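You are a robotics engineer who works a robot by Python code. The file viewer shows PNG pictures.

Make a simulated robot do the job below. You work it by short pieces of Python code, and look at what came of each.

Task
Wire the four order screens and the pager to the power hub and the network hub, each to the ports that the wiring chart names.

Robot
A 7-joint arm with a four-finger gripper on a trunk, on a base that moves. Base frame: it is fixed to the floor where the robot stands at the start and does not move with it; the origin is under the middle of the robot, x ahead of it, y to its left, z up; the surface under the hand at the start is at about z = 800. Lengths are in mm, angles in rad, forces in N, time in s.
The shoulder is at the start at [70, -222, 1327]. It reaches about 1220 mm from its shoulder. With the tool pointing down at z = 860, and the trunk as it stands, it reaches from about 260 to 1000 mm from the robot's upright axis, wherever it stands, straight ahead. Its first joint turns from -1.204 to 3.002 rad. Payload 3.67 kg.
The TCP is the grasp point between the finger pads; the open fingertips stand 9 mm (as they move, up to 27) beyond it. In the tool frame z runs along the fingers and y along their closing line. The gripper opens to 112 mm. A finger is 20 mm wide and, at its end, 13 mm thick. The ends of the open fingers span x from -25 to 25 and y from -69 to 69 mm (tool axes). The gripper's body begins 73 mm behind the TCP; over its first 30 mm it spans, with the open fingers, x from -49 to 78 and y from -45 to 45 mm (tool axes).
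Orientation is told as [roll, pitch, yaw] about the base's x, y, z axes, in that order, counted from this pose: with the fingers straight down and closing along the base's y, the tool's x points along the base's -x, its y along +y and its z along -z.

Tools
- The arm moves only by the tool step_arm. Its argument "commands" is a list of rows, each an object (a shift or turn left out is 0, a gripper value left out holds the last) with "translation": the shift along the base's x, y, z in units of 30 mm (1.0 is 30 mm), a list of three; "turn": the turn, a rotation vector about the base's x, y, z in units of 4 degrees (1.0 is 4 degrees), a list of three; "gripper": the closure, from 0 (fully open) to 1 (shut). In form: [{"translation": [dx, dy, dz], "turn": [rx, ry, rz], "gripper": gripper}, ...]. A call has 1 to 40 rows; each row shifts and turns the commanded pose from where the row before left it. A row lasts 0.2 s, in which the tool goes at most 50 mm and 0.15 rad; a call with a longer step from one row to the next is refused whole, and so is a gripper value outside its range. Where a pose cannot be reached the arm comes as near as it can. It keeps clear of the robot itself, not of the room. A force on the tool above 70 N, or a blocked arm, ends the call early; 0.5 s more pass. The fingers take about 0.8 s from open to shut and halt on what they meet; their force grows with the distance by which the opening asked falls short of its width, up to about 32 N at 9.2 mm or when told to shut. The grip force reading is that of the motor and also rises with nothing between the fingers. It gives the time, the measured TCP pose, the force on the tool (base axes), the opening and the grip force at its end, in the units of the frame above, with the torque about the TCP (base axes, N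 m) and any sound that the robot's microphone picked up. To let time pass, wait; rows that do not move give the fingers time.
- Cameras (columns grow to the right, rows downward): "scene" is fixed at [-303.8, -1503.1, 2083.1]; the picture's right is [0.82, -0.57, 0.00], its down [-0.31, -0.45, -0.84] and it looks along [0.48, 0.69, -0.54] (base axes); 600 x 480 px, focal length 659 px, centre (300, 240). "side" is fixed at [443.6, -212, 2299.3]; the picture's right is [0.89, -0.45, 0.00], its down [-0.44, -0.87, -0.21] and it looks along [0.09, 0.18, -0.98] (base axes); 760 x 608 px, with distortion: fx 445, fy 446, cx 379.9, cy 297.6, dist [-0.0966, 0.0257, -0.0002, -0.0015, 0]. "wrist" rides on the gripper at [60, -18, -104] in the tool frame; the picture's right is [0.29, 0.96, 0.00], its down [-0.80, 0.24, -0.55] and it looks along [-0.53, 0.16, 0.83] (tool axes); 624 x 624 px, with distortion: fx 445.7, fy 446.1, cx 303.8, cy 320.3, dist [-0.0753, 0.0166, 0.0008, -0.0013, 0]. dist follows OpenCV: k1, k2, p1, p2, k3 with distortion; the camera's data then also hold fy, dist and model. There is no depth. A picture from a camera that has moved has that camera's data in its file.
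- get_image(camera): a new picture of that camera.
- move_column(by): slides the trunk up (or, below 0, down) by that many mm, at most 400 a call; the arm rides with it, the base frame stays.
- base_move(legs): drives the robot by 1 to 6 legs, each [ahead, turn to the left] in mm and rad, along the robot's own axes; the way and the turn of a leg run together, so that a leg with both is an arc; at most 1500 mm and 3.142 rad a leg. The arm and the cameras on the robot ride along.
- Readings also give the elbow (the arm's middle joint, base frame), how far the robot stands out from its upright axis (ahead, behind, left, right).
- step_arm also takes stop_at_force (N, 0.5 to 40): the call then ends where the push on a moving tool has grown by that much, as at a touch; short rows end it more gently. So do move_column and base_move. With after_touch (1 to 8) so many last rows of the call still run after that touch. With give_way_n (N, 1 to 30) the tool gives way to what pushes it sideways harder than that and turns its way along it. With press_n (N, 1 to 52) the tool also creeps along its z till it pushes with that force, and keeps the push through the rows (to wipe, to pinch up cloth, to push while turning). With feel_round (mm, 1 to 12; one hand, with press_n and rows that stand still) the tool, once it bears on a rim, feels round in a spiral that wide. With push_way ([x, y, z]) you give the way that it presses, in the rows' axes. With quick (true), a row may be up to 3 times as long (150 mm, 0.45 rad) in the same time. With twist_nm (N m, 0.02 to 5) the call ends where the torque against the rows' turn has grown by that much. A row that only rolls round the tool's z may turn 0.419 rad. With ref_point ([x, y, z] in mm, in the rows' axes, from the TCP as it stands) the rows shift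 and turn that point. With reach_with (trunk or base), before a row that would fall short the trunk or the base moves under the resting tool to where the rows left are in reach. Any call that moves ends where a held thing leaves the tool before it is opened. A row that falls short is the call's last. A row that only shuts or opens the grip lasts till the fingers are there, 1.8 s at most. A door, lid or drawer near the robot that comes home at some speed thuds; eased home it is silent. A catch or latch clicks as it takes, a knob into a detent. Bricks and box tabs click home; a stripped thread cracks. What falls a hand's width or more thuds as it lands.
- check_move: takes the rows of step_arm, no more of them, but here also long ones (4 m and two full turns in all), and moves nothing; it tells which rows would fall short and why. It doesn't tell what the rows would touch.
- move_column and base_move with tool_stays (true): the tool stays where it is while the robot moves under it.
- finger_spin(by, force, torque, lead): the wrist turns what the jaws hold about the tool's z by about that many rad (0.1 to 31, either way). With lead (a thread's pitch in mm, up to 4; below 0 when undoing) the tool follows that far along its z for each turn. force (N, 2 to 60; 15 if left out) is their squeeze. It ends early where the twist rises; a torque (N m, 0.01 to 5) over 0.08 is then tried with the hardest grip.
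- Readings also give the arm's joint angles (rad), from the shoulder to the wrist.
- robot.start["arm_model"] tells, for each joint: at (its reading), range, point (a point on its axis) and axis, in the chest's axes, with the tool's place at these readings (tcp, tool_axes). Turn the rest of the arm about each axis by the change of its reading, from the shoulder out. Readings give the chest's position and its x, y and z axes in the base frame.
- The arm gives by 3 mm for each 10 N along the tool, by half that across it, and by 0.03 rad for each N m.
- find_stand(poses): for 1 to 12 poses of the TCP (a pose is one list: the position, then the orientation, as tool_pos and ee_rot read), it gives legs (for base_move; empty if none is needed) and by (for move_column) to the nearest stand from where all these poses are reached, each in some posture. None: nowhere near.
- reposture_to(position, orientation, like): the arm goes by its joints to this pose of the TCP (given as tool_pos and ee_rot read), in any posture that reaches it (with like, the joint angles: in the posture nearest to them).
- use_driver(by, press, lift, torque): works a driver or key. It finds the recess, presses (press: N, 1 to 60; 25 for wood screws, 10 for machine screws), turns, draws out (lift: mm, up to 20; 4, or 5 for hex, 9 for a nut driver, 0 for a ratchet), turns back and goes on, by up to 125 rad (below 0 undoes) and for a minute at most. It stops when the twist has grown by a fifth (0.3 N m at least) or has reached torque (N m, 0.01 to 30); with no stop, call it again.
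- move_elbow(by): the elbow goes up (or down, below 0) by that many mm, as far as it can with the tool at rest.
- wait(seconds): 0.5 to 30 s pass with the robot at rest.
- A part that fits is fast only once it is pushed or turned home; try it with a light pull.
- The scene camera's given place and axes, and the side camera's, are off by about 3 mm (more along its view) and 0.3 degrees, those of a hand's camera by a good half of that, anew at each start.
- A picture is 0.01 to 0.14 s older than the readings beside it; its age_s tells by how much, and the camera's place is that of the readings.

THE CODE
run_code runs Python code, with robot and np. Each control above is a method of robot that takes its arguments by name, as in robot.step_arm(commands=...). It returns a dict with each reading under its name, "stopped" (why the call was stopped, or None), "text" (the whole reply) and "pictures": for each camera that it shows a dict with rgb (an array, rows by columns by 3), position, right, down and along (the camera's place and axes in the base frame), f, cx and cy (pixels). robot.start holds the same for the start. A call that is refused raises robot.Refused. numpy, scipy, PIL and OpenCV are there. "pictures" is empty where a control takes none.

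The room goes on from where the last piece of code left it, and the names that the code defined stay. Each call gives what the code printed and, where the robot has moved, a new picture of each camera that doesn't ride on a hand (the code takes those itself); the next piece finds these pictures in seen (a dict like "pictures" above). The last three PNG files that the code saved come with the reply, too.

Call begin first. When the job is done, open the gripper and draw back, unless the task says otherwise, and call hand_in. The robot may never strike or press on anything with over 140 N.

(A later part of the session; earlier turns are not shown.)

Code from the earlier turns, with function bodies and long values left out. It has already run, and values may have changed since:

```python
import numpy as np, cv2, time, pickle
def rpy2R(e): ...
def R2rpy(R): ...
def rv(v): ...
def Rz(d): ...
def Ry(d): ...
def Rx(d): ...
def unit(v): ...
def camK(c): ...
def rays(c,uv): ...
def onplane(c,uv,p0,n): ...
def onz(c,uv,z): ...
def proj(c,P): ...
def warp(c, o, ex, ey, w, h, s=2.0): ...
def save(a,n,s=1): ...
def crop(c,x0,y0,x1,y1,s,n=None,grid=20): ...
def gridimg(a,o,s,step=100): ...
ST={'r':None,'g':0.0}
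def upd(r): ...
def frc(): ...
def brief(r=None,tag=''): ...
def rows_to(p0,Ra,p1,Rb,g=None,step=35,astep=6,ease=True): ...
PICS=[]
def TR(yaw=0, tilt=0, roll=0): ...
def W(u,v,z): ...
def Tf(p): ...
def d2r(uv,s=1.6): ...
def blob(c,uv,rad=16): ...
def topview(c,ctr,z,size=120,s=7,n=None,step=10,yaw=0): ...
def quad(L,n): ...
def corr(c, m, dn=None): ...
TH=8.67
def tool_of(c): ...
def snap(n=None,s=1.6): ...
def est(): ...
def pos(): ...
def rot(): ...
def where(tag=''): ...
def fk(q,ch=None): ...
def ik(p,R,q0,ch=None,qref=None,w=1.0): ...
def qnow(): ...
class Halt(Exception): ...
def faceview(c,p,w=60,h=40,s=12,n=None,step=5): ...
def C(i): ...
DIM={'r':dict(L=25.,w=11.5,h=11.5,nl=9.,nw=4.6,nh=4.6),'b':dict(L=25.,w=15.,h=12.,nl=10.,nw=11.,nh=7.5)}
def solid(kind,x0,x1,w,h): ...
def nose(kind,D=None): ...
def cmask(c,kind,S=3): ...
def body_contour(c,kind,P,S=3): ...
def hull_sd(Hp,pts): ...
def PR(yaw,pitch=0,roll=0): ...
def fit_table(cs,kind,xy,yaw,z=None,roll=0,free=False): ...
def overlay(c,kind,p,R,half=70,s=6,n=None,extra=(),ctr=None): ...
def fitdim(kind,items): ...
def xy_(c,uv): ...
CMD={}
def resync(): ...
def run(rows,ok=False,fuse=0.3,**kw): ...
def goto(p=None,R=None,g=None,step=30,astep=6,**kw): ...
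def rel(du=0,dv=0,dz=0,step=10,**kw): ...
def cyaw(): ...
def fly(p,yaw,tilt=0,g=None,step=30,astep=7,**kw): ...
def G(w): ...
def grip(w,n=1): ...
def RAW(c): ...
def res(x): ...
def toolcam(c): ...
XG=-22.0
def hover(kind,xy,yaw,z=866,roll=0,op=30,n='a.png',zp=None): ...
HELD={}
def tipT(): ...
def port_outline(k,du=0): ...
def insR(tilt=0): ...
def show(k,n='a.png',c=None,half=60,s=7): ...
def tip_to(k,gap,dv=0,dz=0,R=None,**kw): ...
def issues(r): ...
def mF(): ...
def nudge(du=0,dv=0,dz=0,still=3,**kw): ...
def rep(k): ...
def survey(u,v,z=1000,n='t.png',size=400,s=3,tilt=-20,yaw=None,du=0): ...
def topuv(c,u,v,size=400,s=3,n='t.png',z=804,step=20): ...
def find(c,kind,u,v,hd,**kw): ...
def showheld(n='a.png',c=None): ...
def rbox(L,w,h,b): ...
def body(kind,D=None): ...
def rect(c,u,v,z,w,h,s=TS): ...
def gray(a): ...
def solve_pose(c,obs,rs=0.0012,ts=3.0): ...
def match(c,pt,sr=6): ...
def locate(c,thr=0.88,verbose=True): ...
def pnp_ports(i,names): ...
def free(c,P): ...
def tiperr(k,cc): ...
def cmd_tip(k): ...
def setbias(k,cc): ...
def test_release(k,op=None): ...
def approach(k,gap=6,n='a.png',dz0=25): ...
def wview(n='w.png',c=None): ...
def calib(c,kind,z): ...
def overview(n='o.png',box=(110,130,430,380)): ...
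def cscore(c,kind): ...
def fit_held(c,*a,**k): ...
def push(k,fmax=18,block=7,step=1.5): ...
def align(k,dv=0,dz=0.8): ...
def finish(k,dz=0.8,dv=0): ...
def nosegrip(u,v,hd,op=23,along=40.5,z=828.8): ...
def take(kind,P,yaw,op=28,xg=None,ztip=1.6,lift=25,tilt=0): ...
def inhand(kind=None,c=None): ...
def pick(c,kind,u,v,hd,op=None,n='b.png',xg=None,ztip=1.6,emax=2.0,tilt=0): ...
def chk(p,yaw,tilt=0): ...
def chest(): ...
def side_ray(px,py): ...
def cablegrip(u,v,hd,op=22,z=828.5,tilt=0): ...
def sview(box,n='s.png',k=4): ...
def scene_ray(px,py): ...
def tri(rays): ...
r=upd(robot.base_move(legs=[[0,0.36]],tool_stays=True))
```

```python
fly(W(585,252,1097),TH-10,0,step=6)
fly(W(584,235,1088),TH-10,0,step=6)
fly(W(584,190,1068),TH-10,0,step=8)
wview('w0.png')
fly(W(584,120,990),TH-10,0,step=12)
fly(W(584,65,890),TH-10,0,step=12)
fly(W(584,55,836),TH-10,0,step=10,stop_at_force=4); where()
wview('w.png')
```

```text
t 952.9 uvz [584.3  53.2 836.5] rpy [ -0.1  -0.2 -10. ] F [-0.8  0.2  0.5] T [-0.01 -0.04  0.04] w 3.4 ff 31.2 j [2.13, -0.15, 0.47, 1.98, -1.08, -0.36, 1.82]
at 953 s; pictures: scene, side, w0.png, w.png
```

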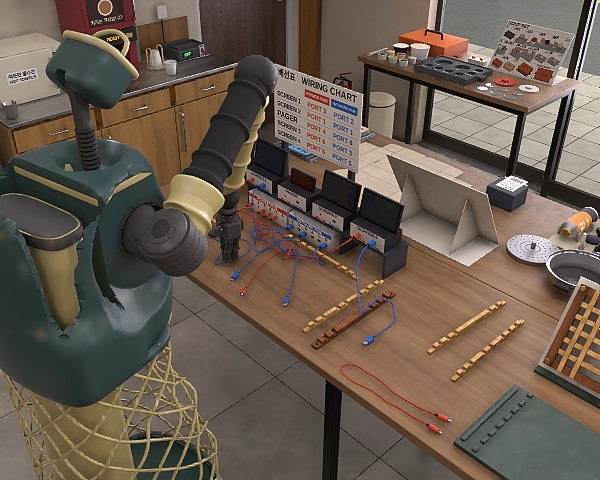

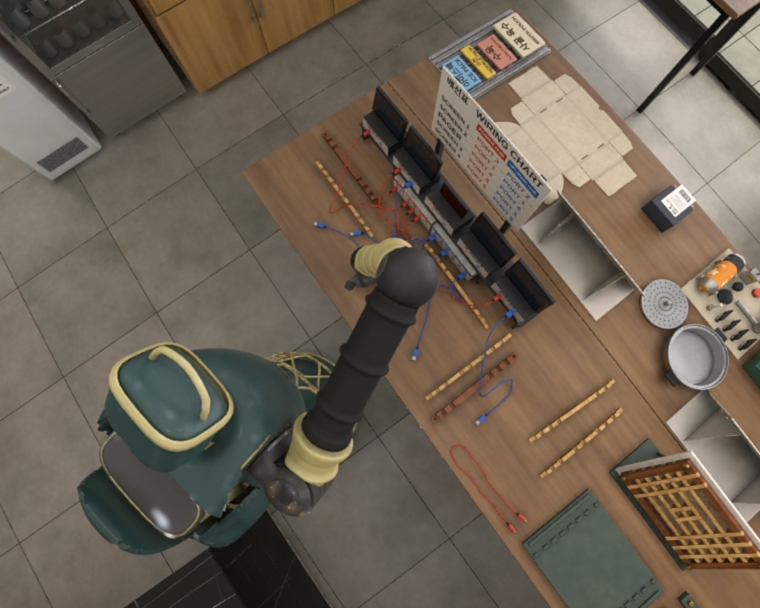

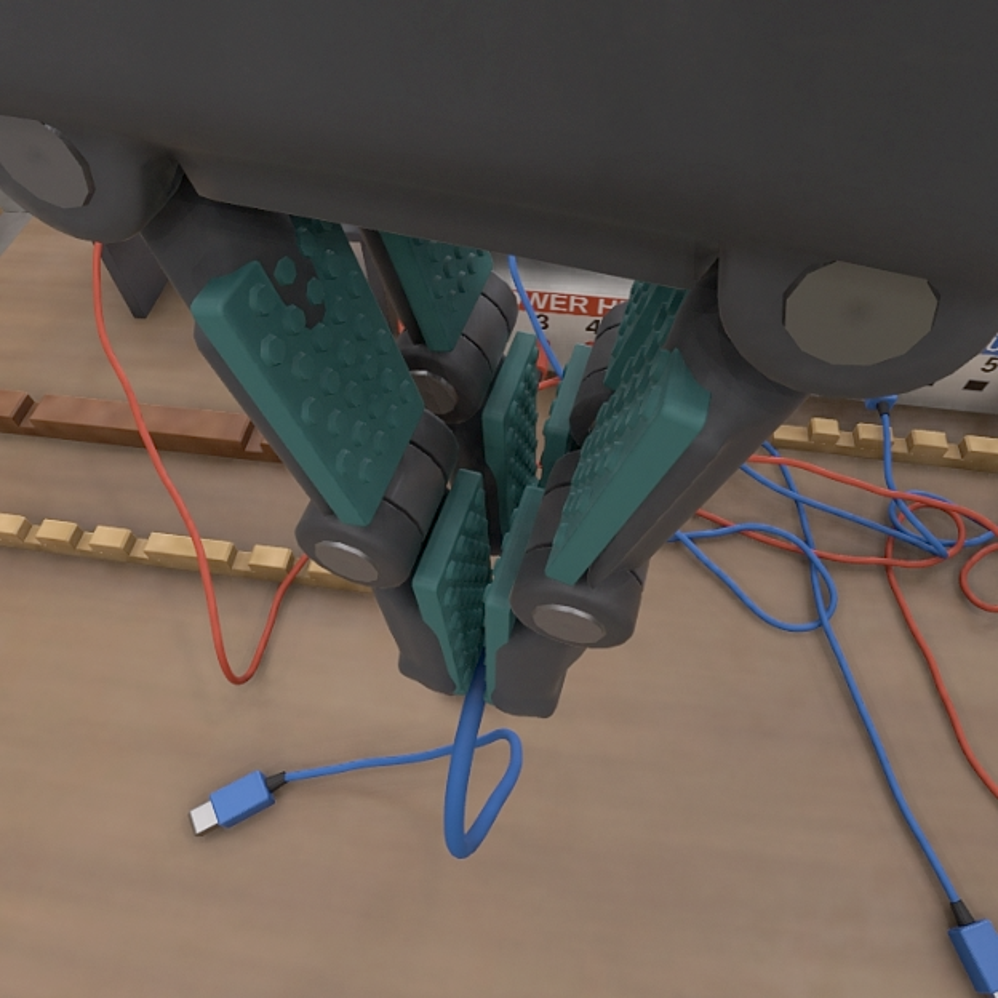

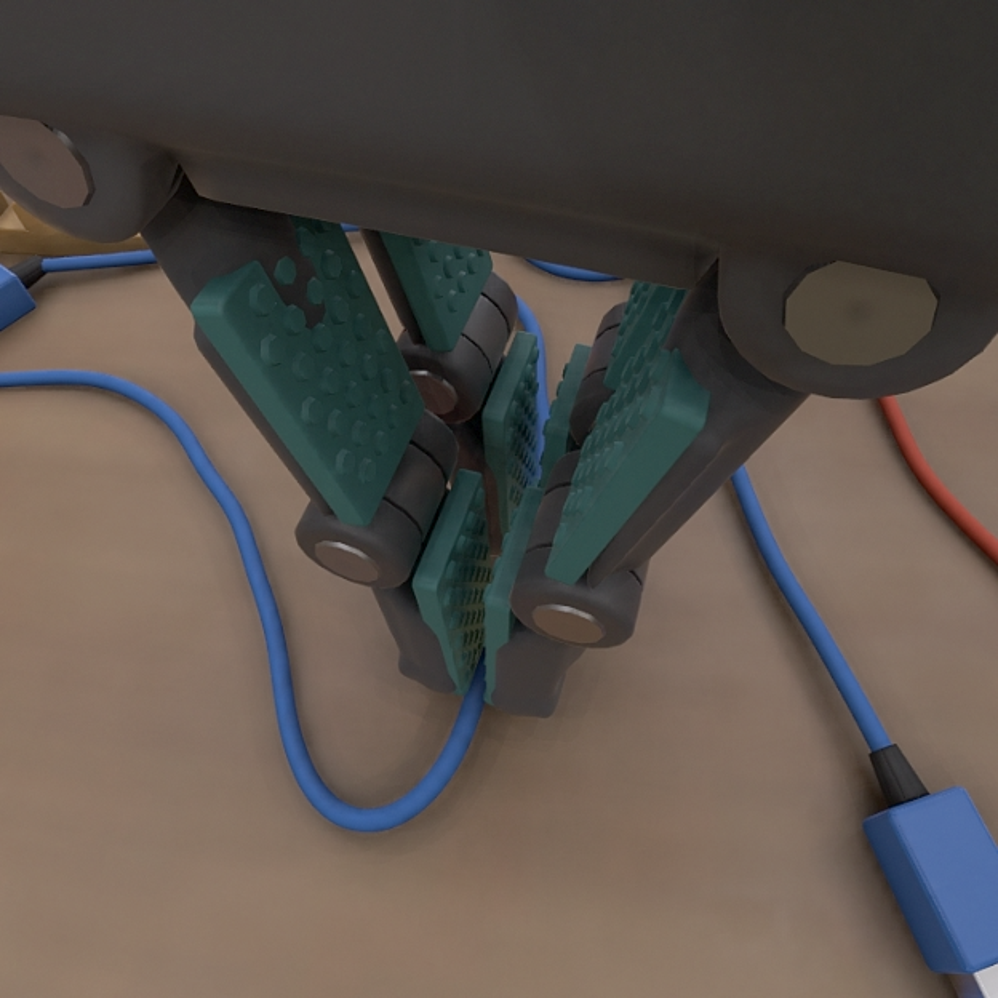

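```python
rel(dz=-4,step=3,stop_at_force=3,ok=True)
grip(18); rel(dz=40,step=10)
fly(W(600,100,1000),TH,0,g=G(60)); print(ST['r']['elbow'])
r=upd(robot.move_elbow(by=-120)); resync(); print(r['elbow']); where()
c=survey(620,200,1060,size=460,s=2.2); wview('w.png'); where()
```

```text
[579.1, -144.6, 1570.0]
[670.7, -221.6, 1447.6]
 t 959.3 uvz [599.3 100.1 999.5] rpy [-0.   0.2  0.1] F [ 0.1 -0.   0.6] T [-0.02  0.02  0.  ] w 59.8 ff 0.0 j [1.99, 0.26, 1.04, 1.95, -1.3, -1.06, 1.72] 
 t 961.1 uvz [ 620.4  200.4 1060.3] rpy [-0.2 19.7  0.2] F [-0.2 -0.2 -0.3] T [ 0.01 -0.   -0.03] w 111.5 ff 0.0 j [1.86, 0.15, 1.23, 1.56, -0.92, -1.32, 1.44]
at 961 s; pictures: scene, side, t.png, w.png
```

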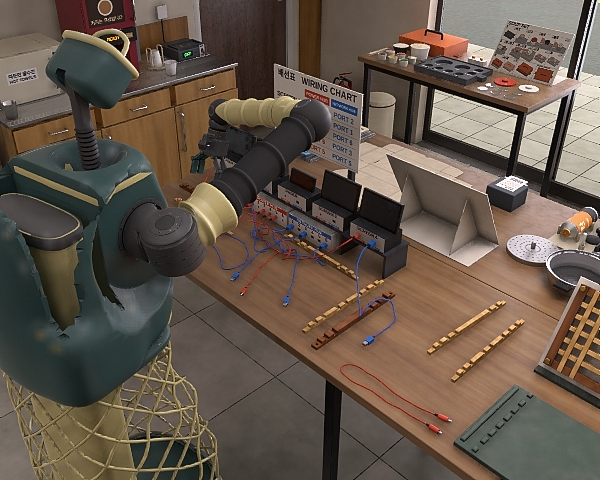

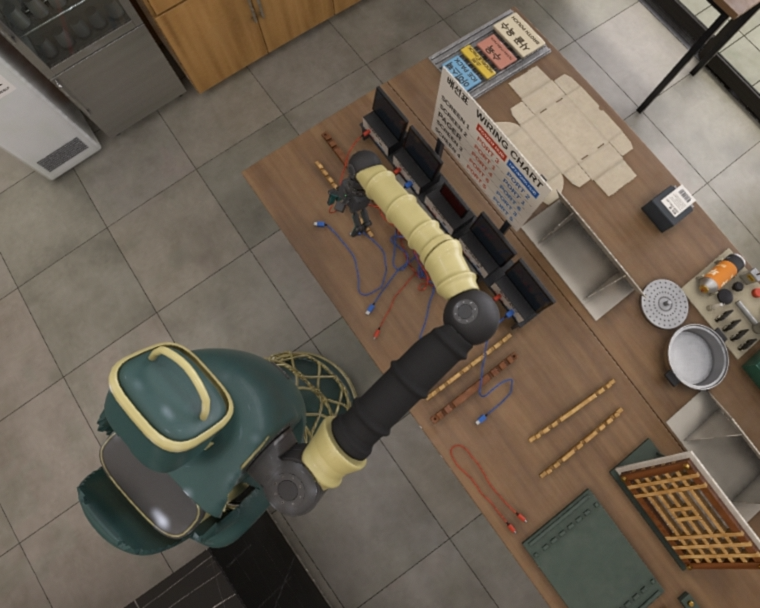

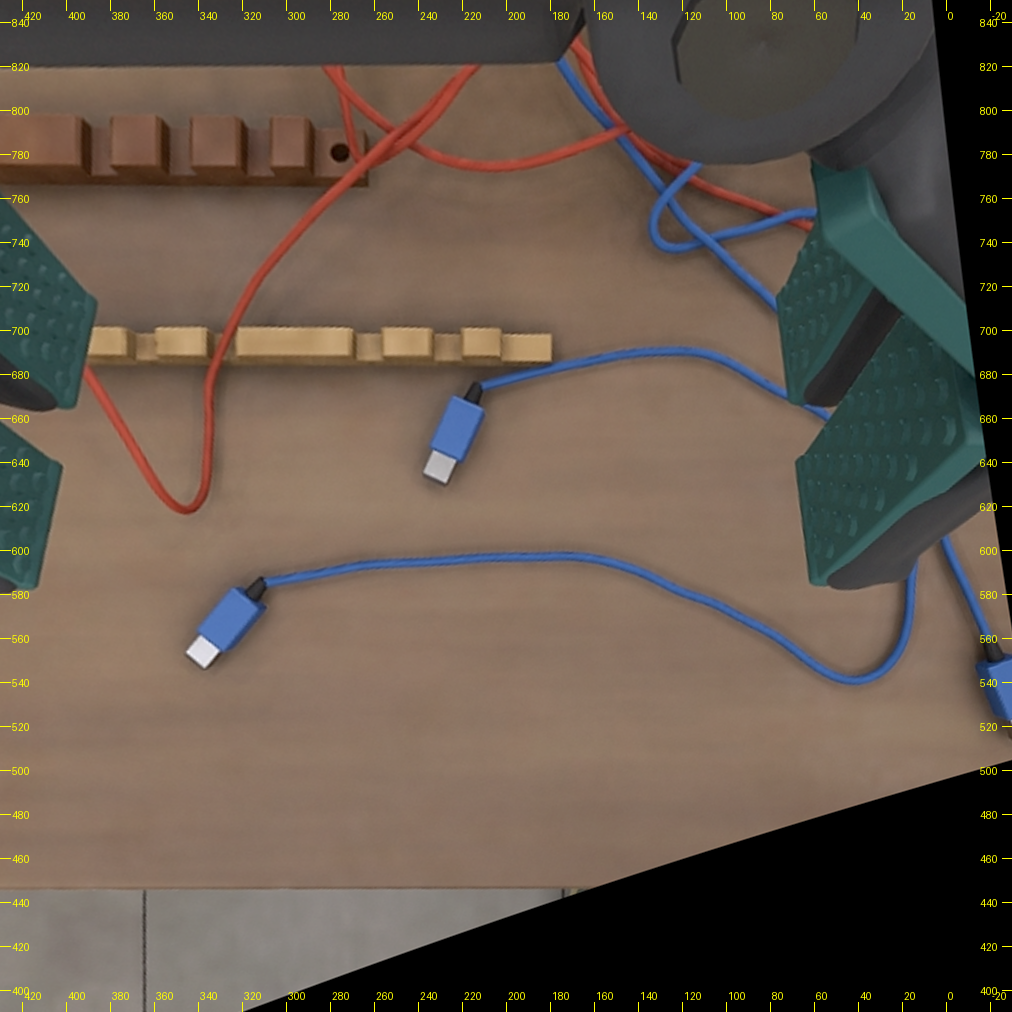

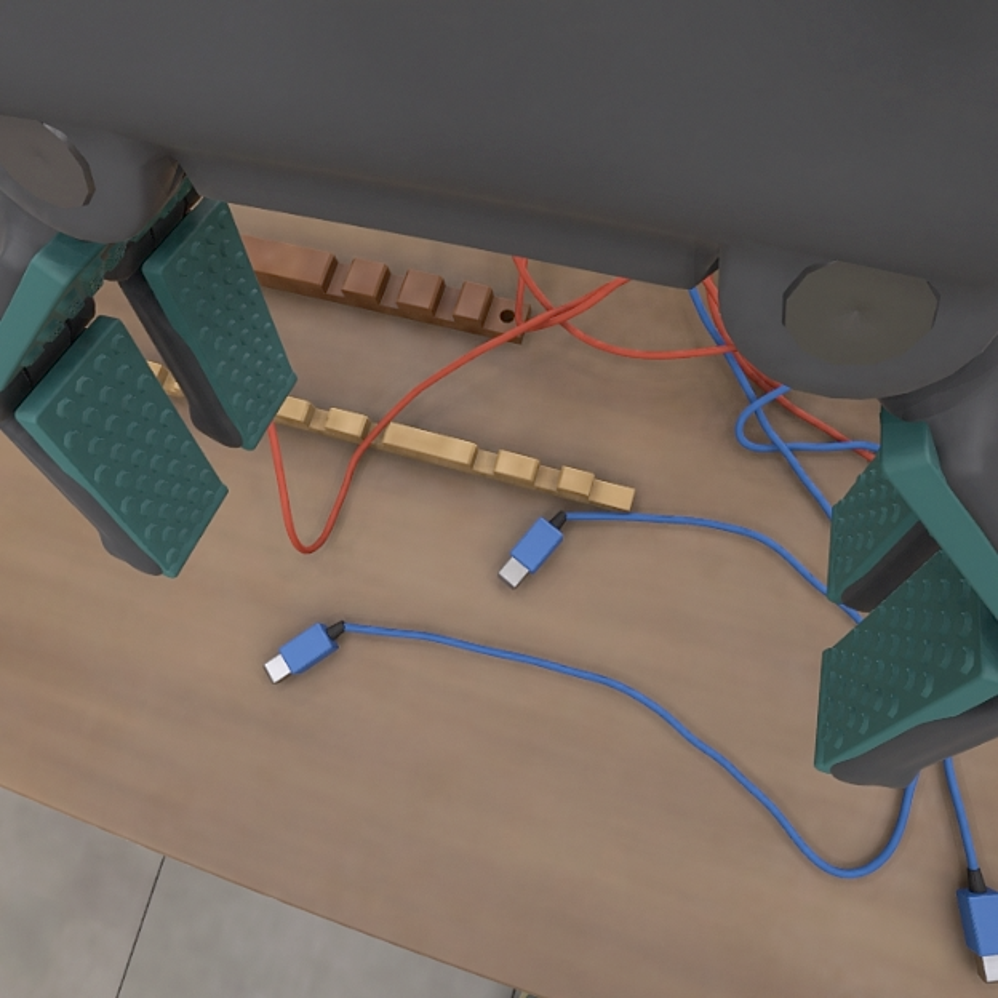

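```python
lib='''
def relay(c,kind,u,v,hd,u2,v2,hd2,op=25,fwd=14,lift=7):
    f=find(c,kind,u,v,hd)
    if pos()[2]<890: rel(dz=890-pos()[2])
    p=f[0]+Rz(f[1])@[XG,0,0]
    fly([p[0],p[1],900],f[1],g=G(42))
    P,y,e=hover(kind,f[0],f[1],op=30,n=None)
    if e>2 or np.linalg.norm(P[:2]-f[0][:2])>8: overlay(PICS[-1],kind,P,PR(y),110,4,'b.png'); raise Halt('poor fit')
    p=P+Rz(y)@[fwd,0,0]; p[2]=829.2
    fly(p+[0,0,24],y,0,g=G(op),step=15)
    r=run(rows_to(CMD['p'],CMD['R'],p,CMD['R'],step=5),stop_at_force=4,ok=True)
    if r['stopped']:
        where('touched')
        if pos()[2]>p[2]+3: wview(); rel(dz=20); raise Halt('touched high')
        rel(dz=1.0)
    run([{'gripper':G(DIM[kind]['w']+3)},{'gripper':1.0},{}],fuse=0); where('shut')
    z=CMD['p'][2]
    rel(dz=lift)
    y2=y+((TH+hd2-y+180)%360-180)
    q=W(u2,v2,z+lift)+Rz(y2)@[fwd,0,0]
    fly(q,y2,0,step=8,astep=5)
    goto(np.r_[CMD['p'][:2],z+0.3],step=3,stop_at_force=3,ok=True)
    grip(op); rel(dz=45,step=10); where('laid')
'''
open('lib18.py','w').write(lib); exec(lib)
c4=c
fly(W(640,220,980),TH+80,0,g=G(60))
relay(c4,'b',656,222,155,640,225,112)
fly(W(650,200,900),TH+112,0,g=G(70))
c=snap(); topuv(c,630,230,240,4,'t.png')
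```

```text
found uv [655.  222.  805.5] heading 155.6 rms 0.55
plug [612.72 317.39 805.5 ] yaw 164.1 rms 0.69
shut t 972.7 uvz [642.3 227.9 829.4] rpy [ -0.1   0.4 155.5] F [-0.1 -0.1  0.9] T [0.   0.03 0.  ] w 15.9 ff 31.9 j [1.58, 0.06, 1.16, 1.54, -1.55, -1.16, -1.03] 
laid t 979.8 uvz [634.5 238.3 875.1] rpy [ -0.    0.2 112.1] F [0.1 0.1 0.1] T [-0.   -0.01  0.01] w 24.7 ff 0.0 j [1.61, 0.06, 1.2, 1.55, -1.53, -1.2, -0.26]
at 981 s; pictures: scene, side, t.png
```

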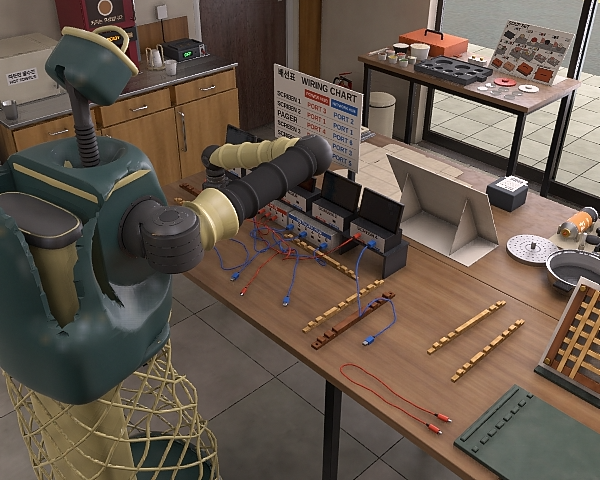

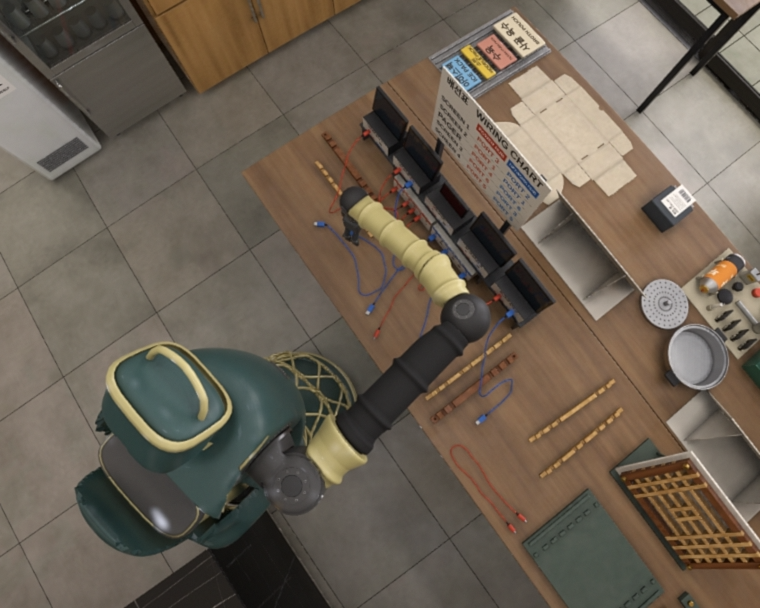

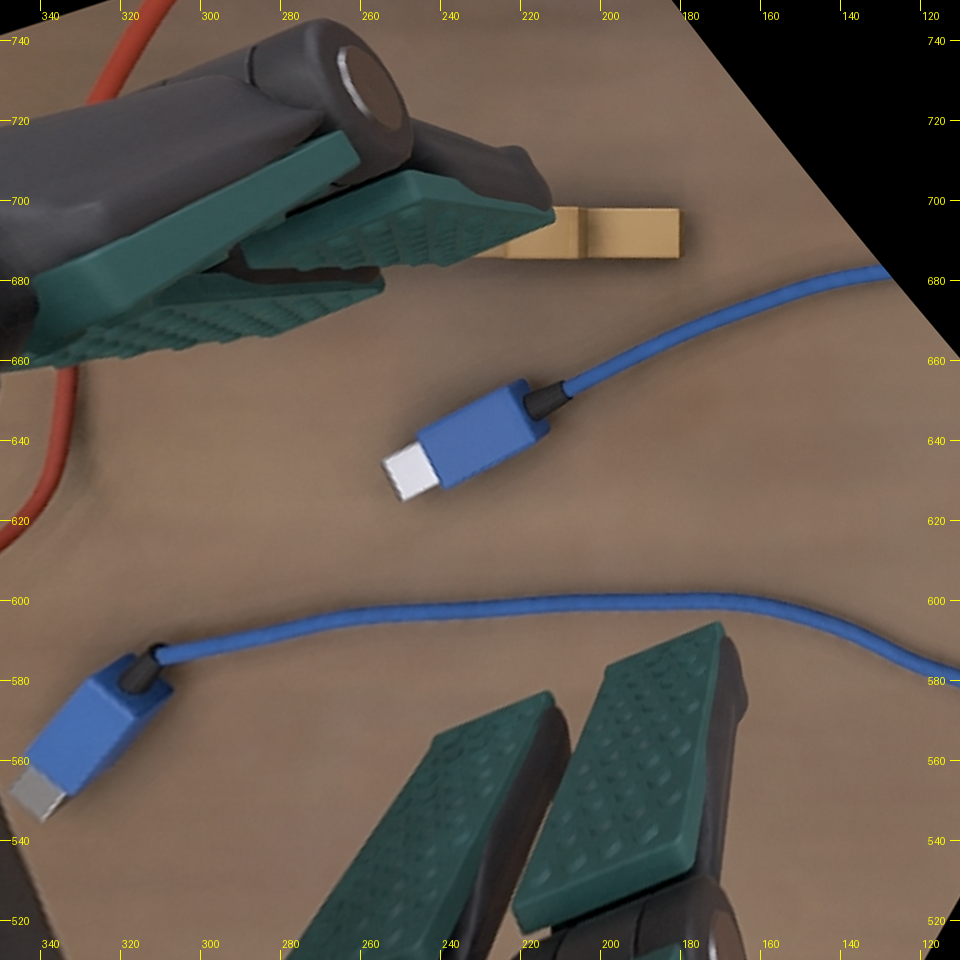

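```python
pick(c,'b',641,226,115,op=25)
fly(W(640,170,900),TH+80,0,step=20)
fly(W(660,60,930),TH+20,0,step=20)
fly(W(740,20,930),TH,0,step=20)
fly(W(806,15,905),TH,0,step=15); where()
c=inhand(); showheld('b.png',c); wview('w.png')
```

```text
found uv [642.2 228.6 805.5] heading 117.3 rms 0.44
plug [599.18 322.99 805.5 ] yaw 126.2 rms 0.64
shut t 987.4 uvz [650.3 208.9 828.6] rpy [  0.    0.1 117.8] F [-0.8  0.5 -0.4] T [-0.01 -0.03  0.  ] w 15.6 ff 31.7 j [1.54, 0.1, 1.17, 1.55, -1.59, -1.17, -0.39] 
held [-22.53   0.54  23.45] yaw,rms [-1.8   0.67] | free pitch -0.1 rms 0.65
 t 996.9 uvz [805.6  12.9 904.7] rpy [-0.1 -0.2 -0.1] F [-0.4  0.2 -0.3] T [0.   0.02 0.  ] w 15.6 ff 31.8 j [1.69, 0.44, 1.15, 1.59, -1.47, -1.2, 1.32] 
held [-22.36   0.96  23.45] yaw,rms [-1.83  1.2 ] | free pitch -4.8 rms 1.11
(fit not used)
at 997 s; pictures: scene, side, b.png, w.png
```

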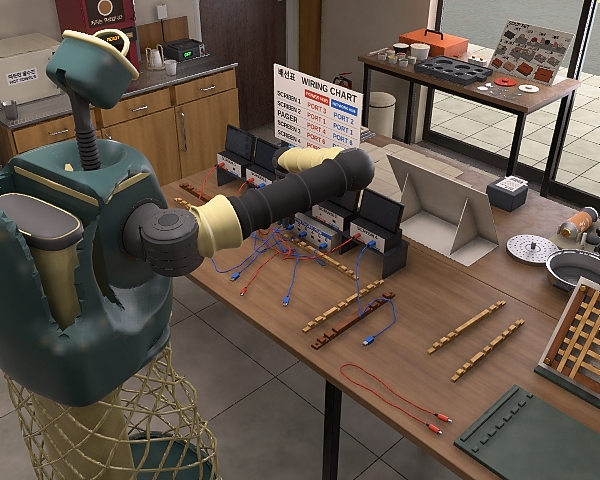

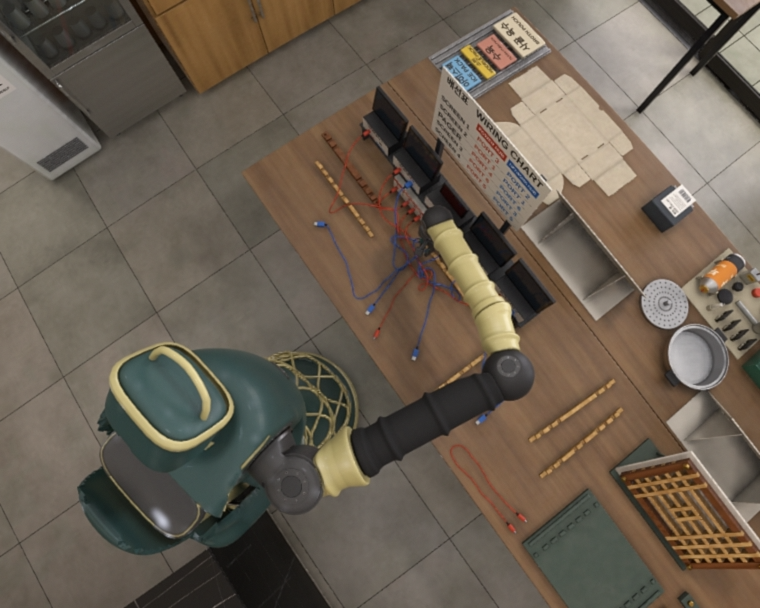

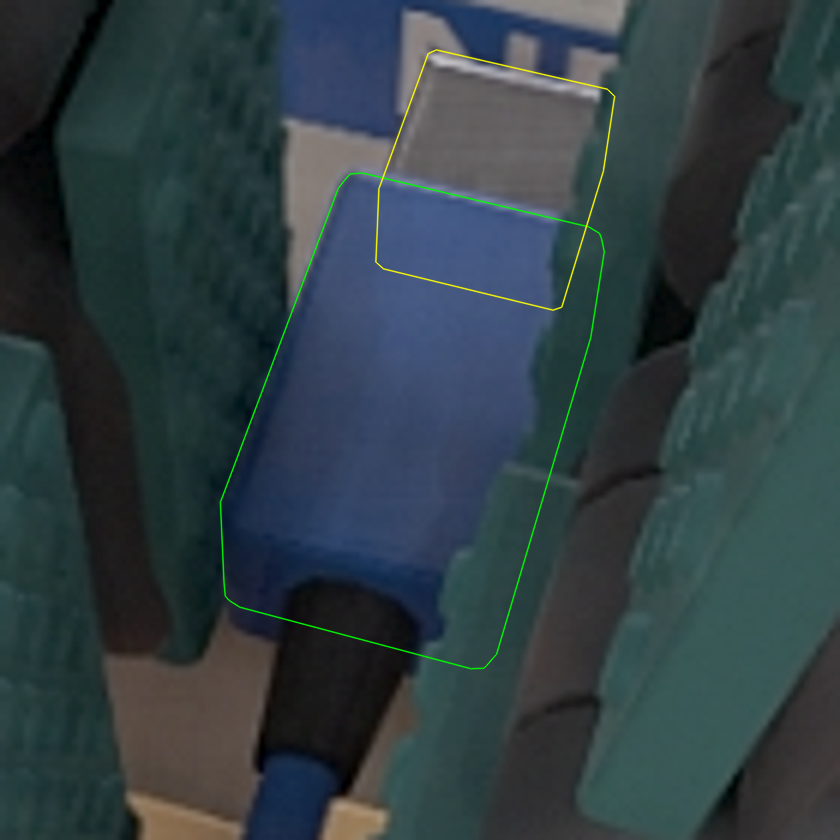

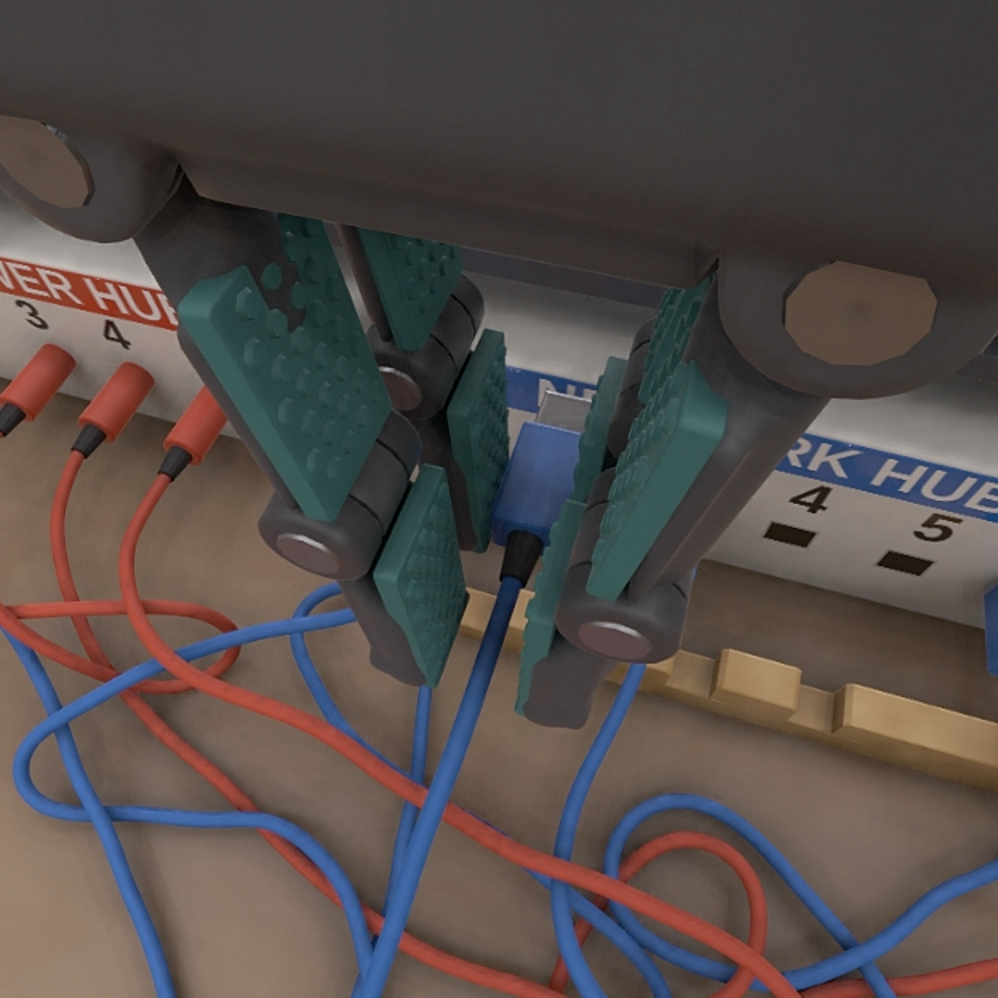

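```python
HELD['p'][1]=0.65
cc=approach('N2',dz0=20); wview('w.png')
```

```text
t 1000.4 uvz [817.3  13.4 851.8] rpy [ 0.3  0.2 -0.2] F [ 0.3 -0.   0.1] T [-0.01  0.    0.  ] w 15.6 ff 31.5 j [1.62, 0.42, 1.13, 1.52, -1.5, -1.14, 1.29] 
located by ['N2d', 'N4'] shift [ 0.85  0.12 -0.46] sd [0.33 0.22 0.34] res [0.1 0.1]
tip-port (u,v,z) [-5.56 -0.89  1.63] cmd [-6.09 -0.24  0.59]
at 1000 s; pictures: scene, side, a.png, w.png
```

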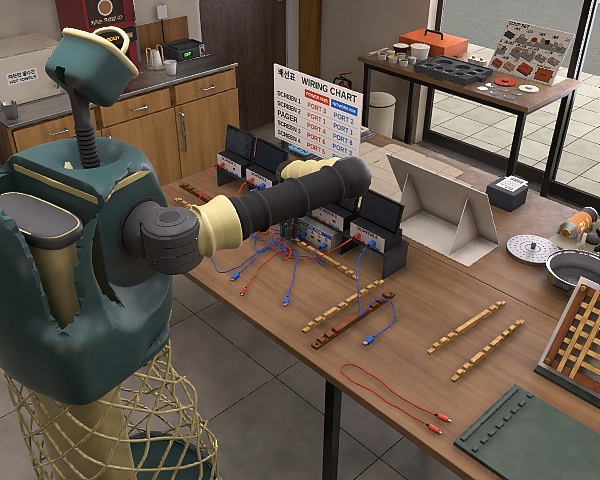

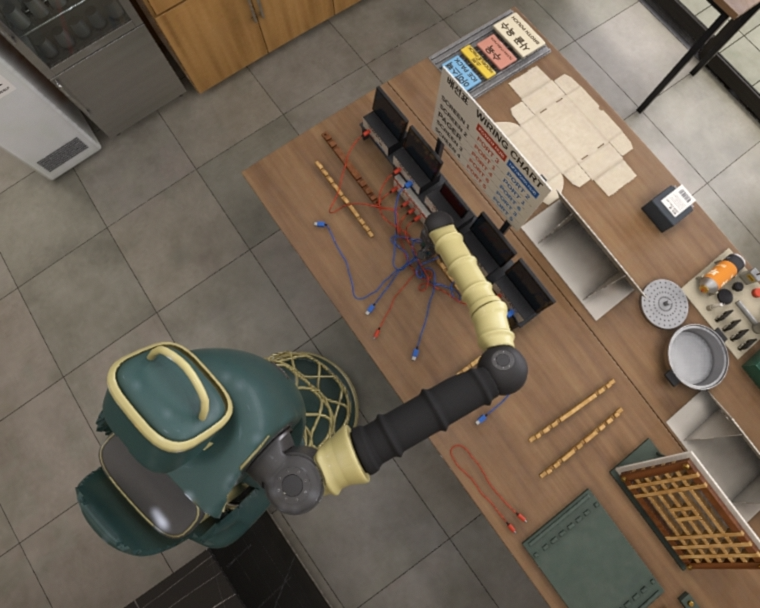

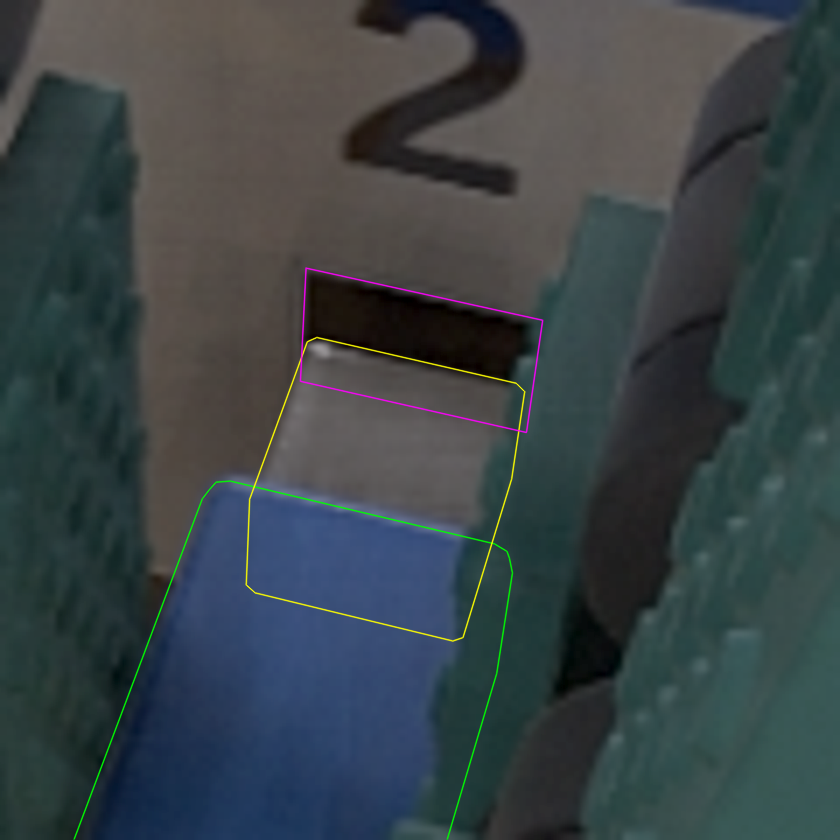

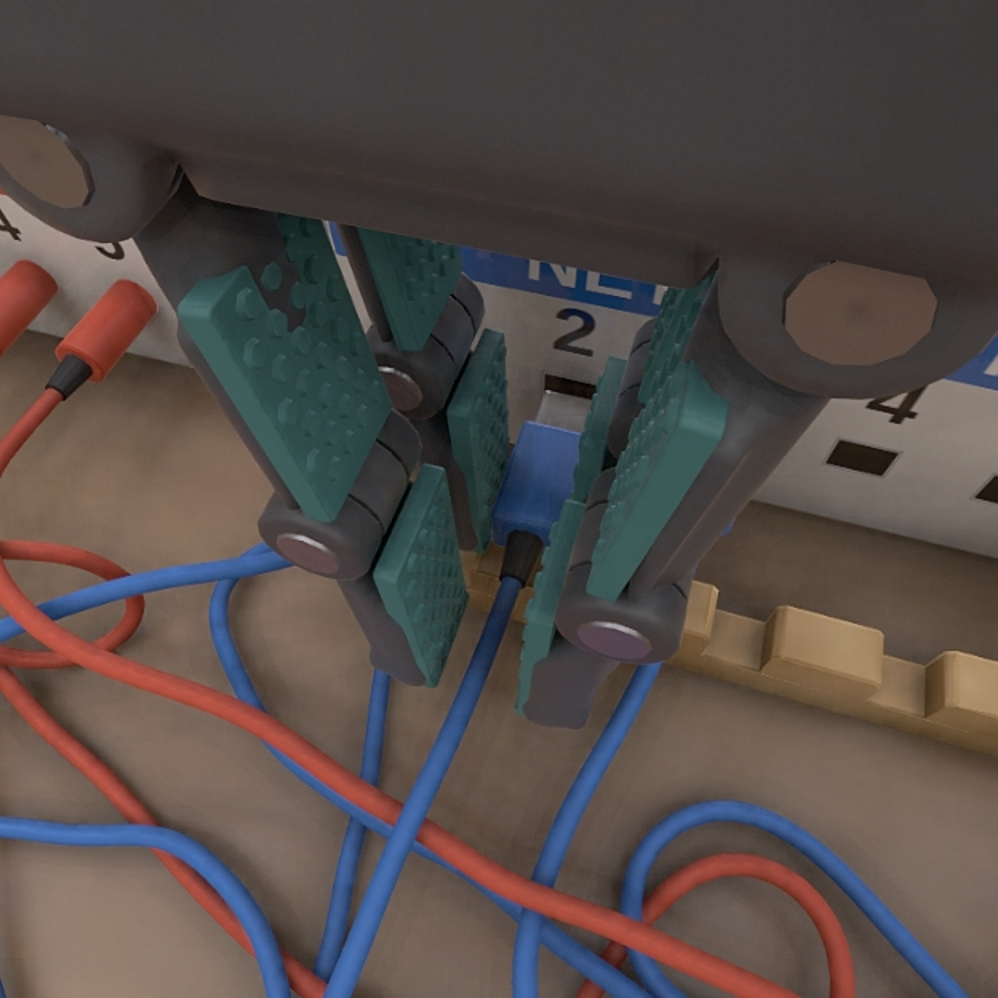

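```python
align('N2',0,0.5); ok=push('N2')
if ok: test_release('N2',op=20.5)
else:
    c=snap(); cc=locate(c,0.8); show('N2',c=cc or c,half=45,s=9); where()
if ok:
    fly(W(780,20,980),TH,0,g=G(60))
    c=survey(680,120,1080,size=560,s=1.9)
```

```text
>> ['heard: snap']
  (off by [-7.98 -0.24  0.37] [-0.23  0.67 -0.02] )
-0.9:(0 0 -0) 0.0:(-1 -0 3) 1.1:(-2 -0 1) 2.3:(-3 -1 1) 3.9:(-3 -1 0) 4.5:(-5 -2 1) 5.5:(-7 0 1) 6.2:(-9 0 2) 7.0:(-10 1 2) 9.5:(-8 -0 2)* 11.1:(-8 -0 1) 11.1:(-12 -2 3) 11.5:(-14 0 1) 11.4:(-18 -1 4)
pull test F [4.2 1.  0.9] tip [11.   0.4  0.6]
released t 1018.3 uvz [815.9  14.7 883.8] rpy [0.1 0.1 0. ] F [-0.4  0.4 -0.7] T [0.   0.01 0.  ] w 19.7 ff 0.0 j [1.7, 0.42, 1.12, 1.55, -1.44, -1.17, 1.29]
at 1022 s; pictures: scene, side, t.png
```

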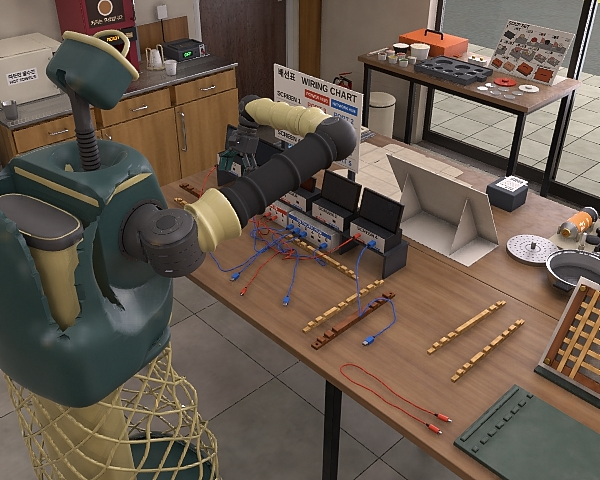

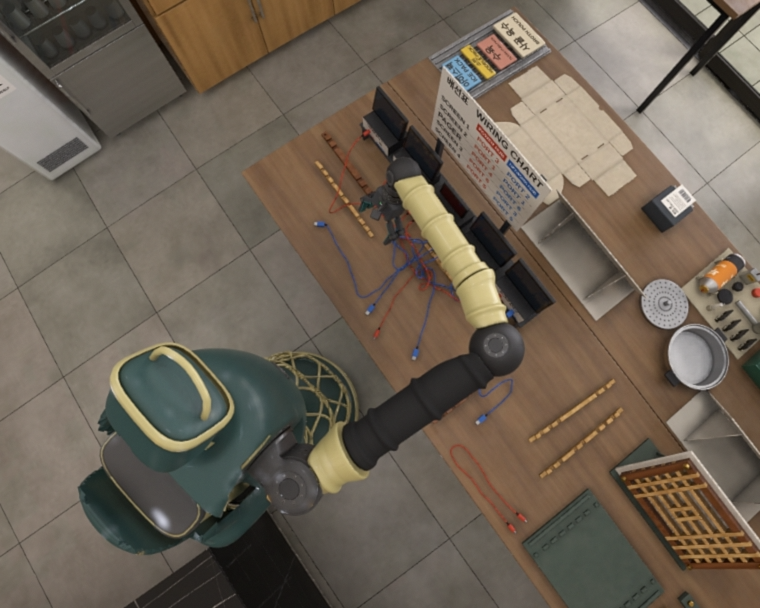

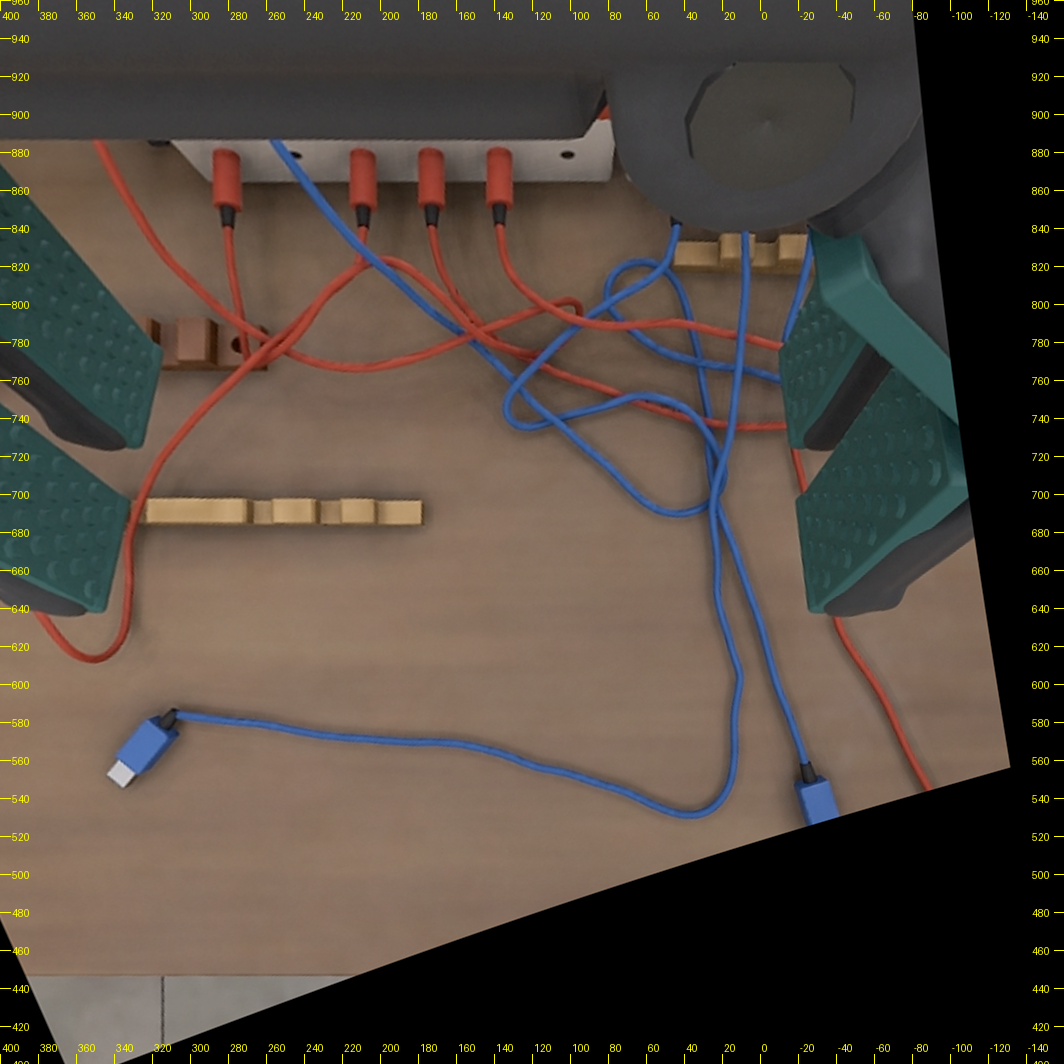

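```python
c5=c
fly(W(600,250,1000),TH+40,0,g=G(60))
r=upd(robot.base_move(legs=[[0,0.30]],tool_stays=True)); resync(); print(r['stopped'],chest(),r['elbow']); where()
for q,y in [((836,404,942),0),((850,404,942),0),((800,404,990),0),((570,326,828),137)]:
    print(q,y,chk(W(*q),TH+y))
relay(c5,'b',568,326,137,578,330,92)
fly(W(580,305,900),TH+92,0,g=G(70))
c=snap(); topuv(c,580,320,240,4,'t.png')
```

```text
None [47.8, -116.0, 1254.8] [[0.79, 0.6131, -0.0003], [-0.6131, 0.79, 0.0005], [0.0006, -0.0002, 1.0]] base [47.5, -109.8, 0.662] [720.4, -91.4, 1365.5]
 t 1027.6 uvz [601.7 247.6 999.7] rpy [-0.1  0.  40. ] F [ 0.2 -0.5  0.5] T [ 0.01 -0.    0.  ] w 59.8 ff 0.1 j [1.83, 0.4, 1.19, 1.83, -1.4, -1.25, 1.17] 
(836, 404, 942) 0 every row is in reach
(850, 404, 942) 0 every row is in reach
(800, 404, 990) 0 every row is in reach
(570, 326, 828) 137 every row is in reach
found uv [568.5 321.9 805.5] heading 139.7 rms 0.3
plug [513.3 405.3 805.5] yaw 148.5 rms 0.85
shut t 1036.7 uvz [558.4 332.8 828.4] rpy [ -0.2   0.  140.1] F [-0.5 -0.   0.7] T [0.02 0.03 0.  ] w 16.0 ff 31.9 j [1.57, 0.2, 1.16, 1.62, -1.6, -1.16, -0.5] 
laid t 1043.9 uvz [576.4 344.2 874.6] rpy [ 0.1 -0.1 92.1] F [-0.  -0.1  0.1] T [-0.01 -0.03  0.  ] w 24.5 ff 0.1 j [1.64, 0.2, 1.19, 1.61, -1.51, -1.2, 0.28]
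at 1045 s; pictures: scene, side, t.png
```

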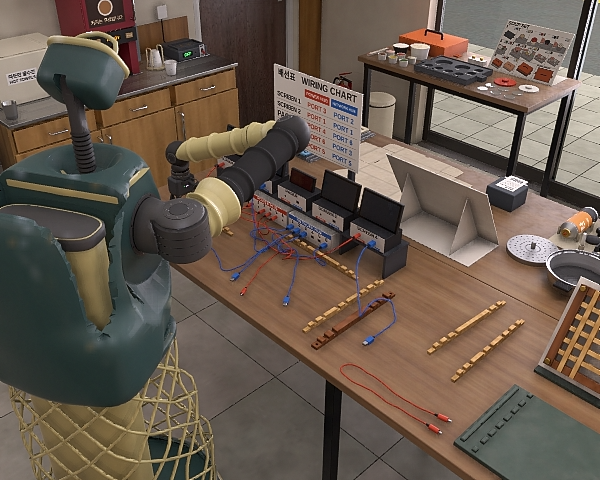

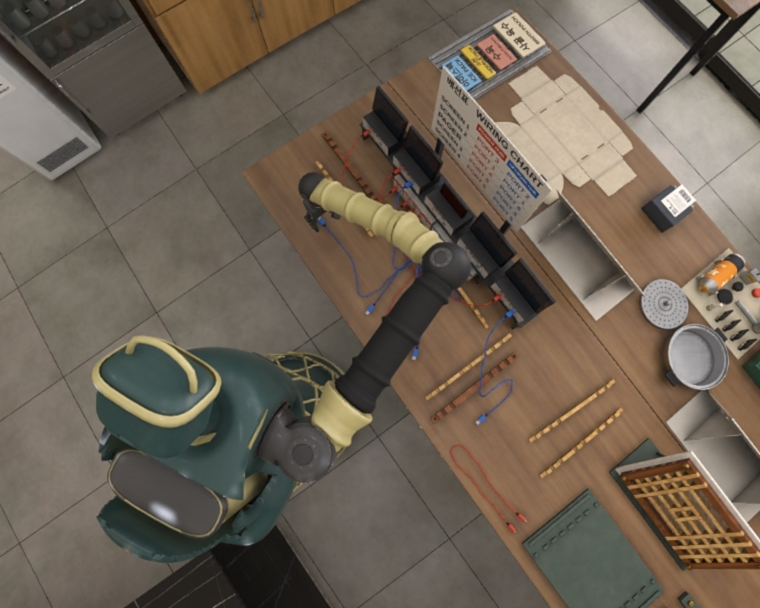

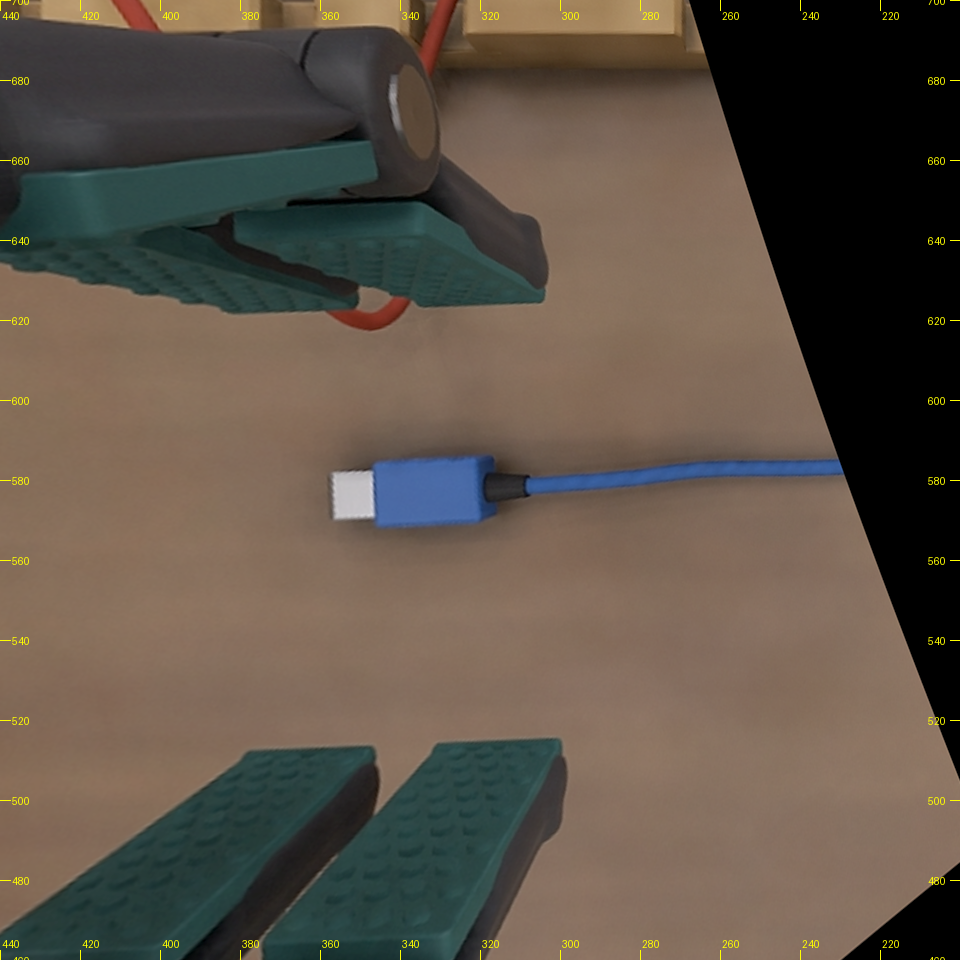

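```python
pick(c,'b',577,331,92,op=26)
fly(W(600,270,980),TH+80,0,step=18)
fly(W(680,270,1100),TH+60,0,step=18)
fly(W(760,370,1060),TH+30,0,step=18)
fly(W(800,404,975),TH,0,step=15); where(); print(chest())
c=inhand(); wview('w.png')
cc=approach('S1n',dz0=6)
```

```text
found uv [577.6 330.8 805.5] heading 92.8 rms 0.58
plug [521.01 413.16 805.5 ] yaw 101.6 rms 0.58
shut t 1050.0 uvz [577.5 307.2 827.7] rpy [-0.3  0.2 93.2] F [-0.3 -0.1  0.3] T [0.   0.   0.02] w 15.8 ff 31.6 j [1.64, 0.23, 1.09, 1.66, -1.54, -1.11, 0.3] 
held [-23.32   0.74  23.37] yaw,rms [-1.69  0.9 ] | free pitch 1.6 rms 0.75
 t 1061.2 uvz [799.7 404.5 974.1] rpy [-0.1  0.2 -0.2] F [ 0.6 -0.5 -0.3] T [-0.02 -0.01 -0.06] w 16.3 ff 32.1 j [1.71, 0.08, 1.11, 0.99, -1.19, -1.29, 1.33] 
[47.6, -115.7, 1255.9] [[0.79, 0.6131, -0.0003], [-0.6131, 0.79, 0.0], [0.0002, 0.0001, 1.0]] base [47.5, -109.8, 0.662]
held [-23.33   1.22  23.37] yaw,rms [-1.3   1.01] | free pitch -1.2 rms 0.75
 t 1064.2 uvz [836.9 404.6 942.4] rpy [ 0.2 -0.1 -0.2] F [0.1 0.2 0. ] T [-0.01 -0.02 -0.02] w 16.2 ff 31.2 j [1.66, 0.06, 1.11, 0.86, -1.19, -1.29, 1.24] 
located by ['S1nt1', 'S2pl3'] shift [ 0.97 -0.44  0.38] sd [0.28 0.23 0.27] res [0.1 0.1]
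tip-port (u,v,z) [-5.    0.84  0.19] cmd [-5.93  0.34 -0.09]
at 1064 s; pictures: scene, side, b.png, w.png, a.png
```

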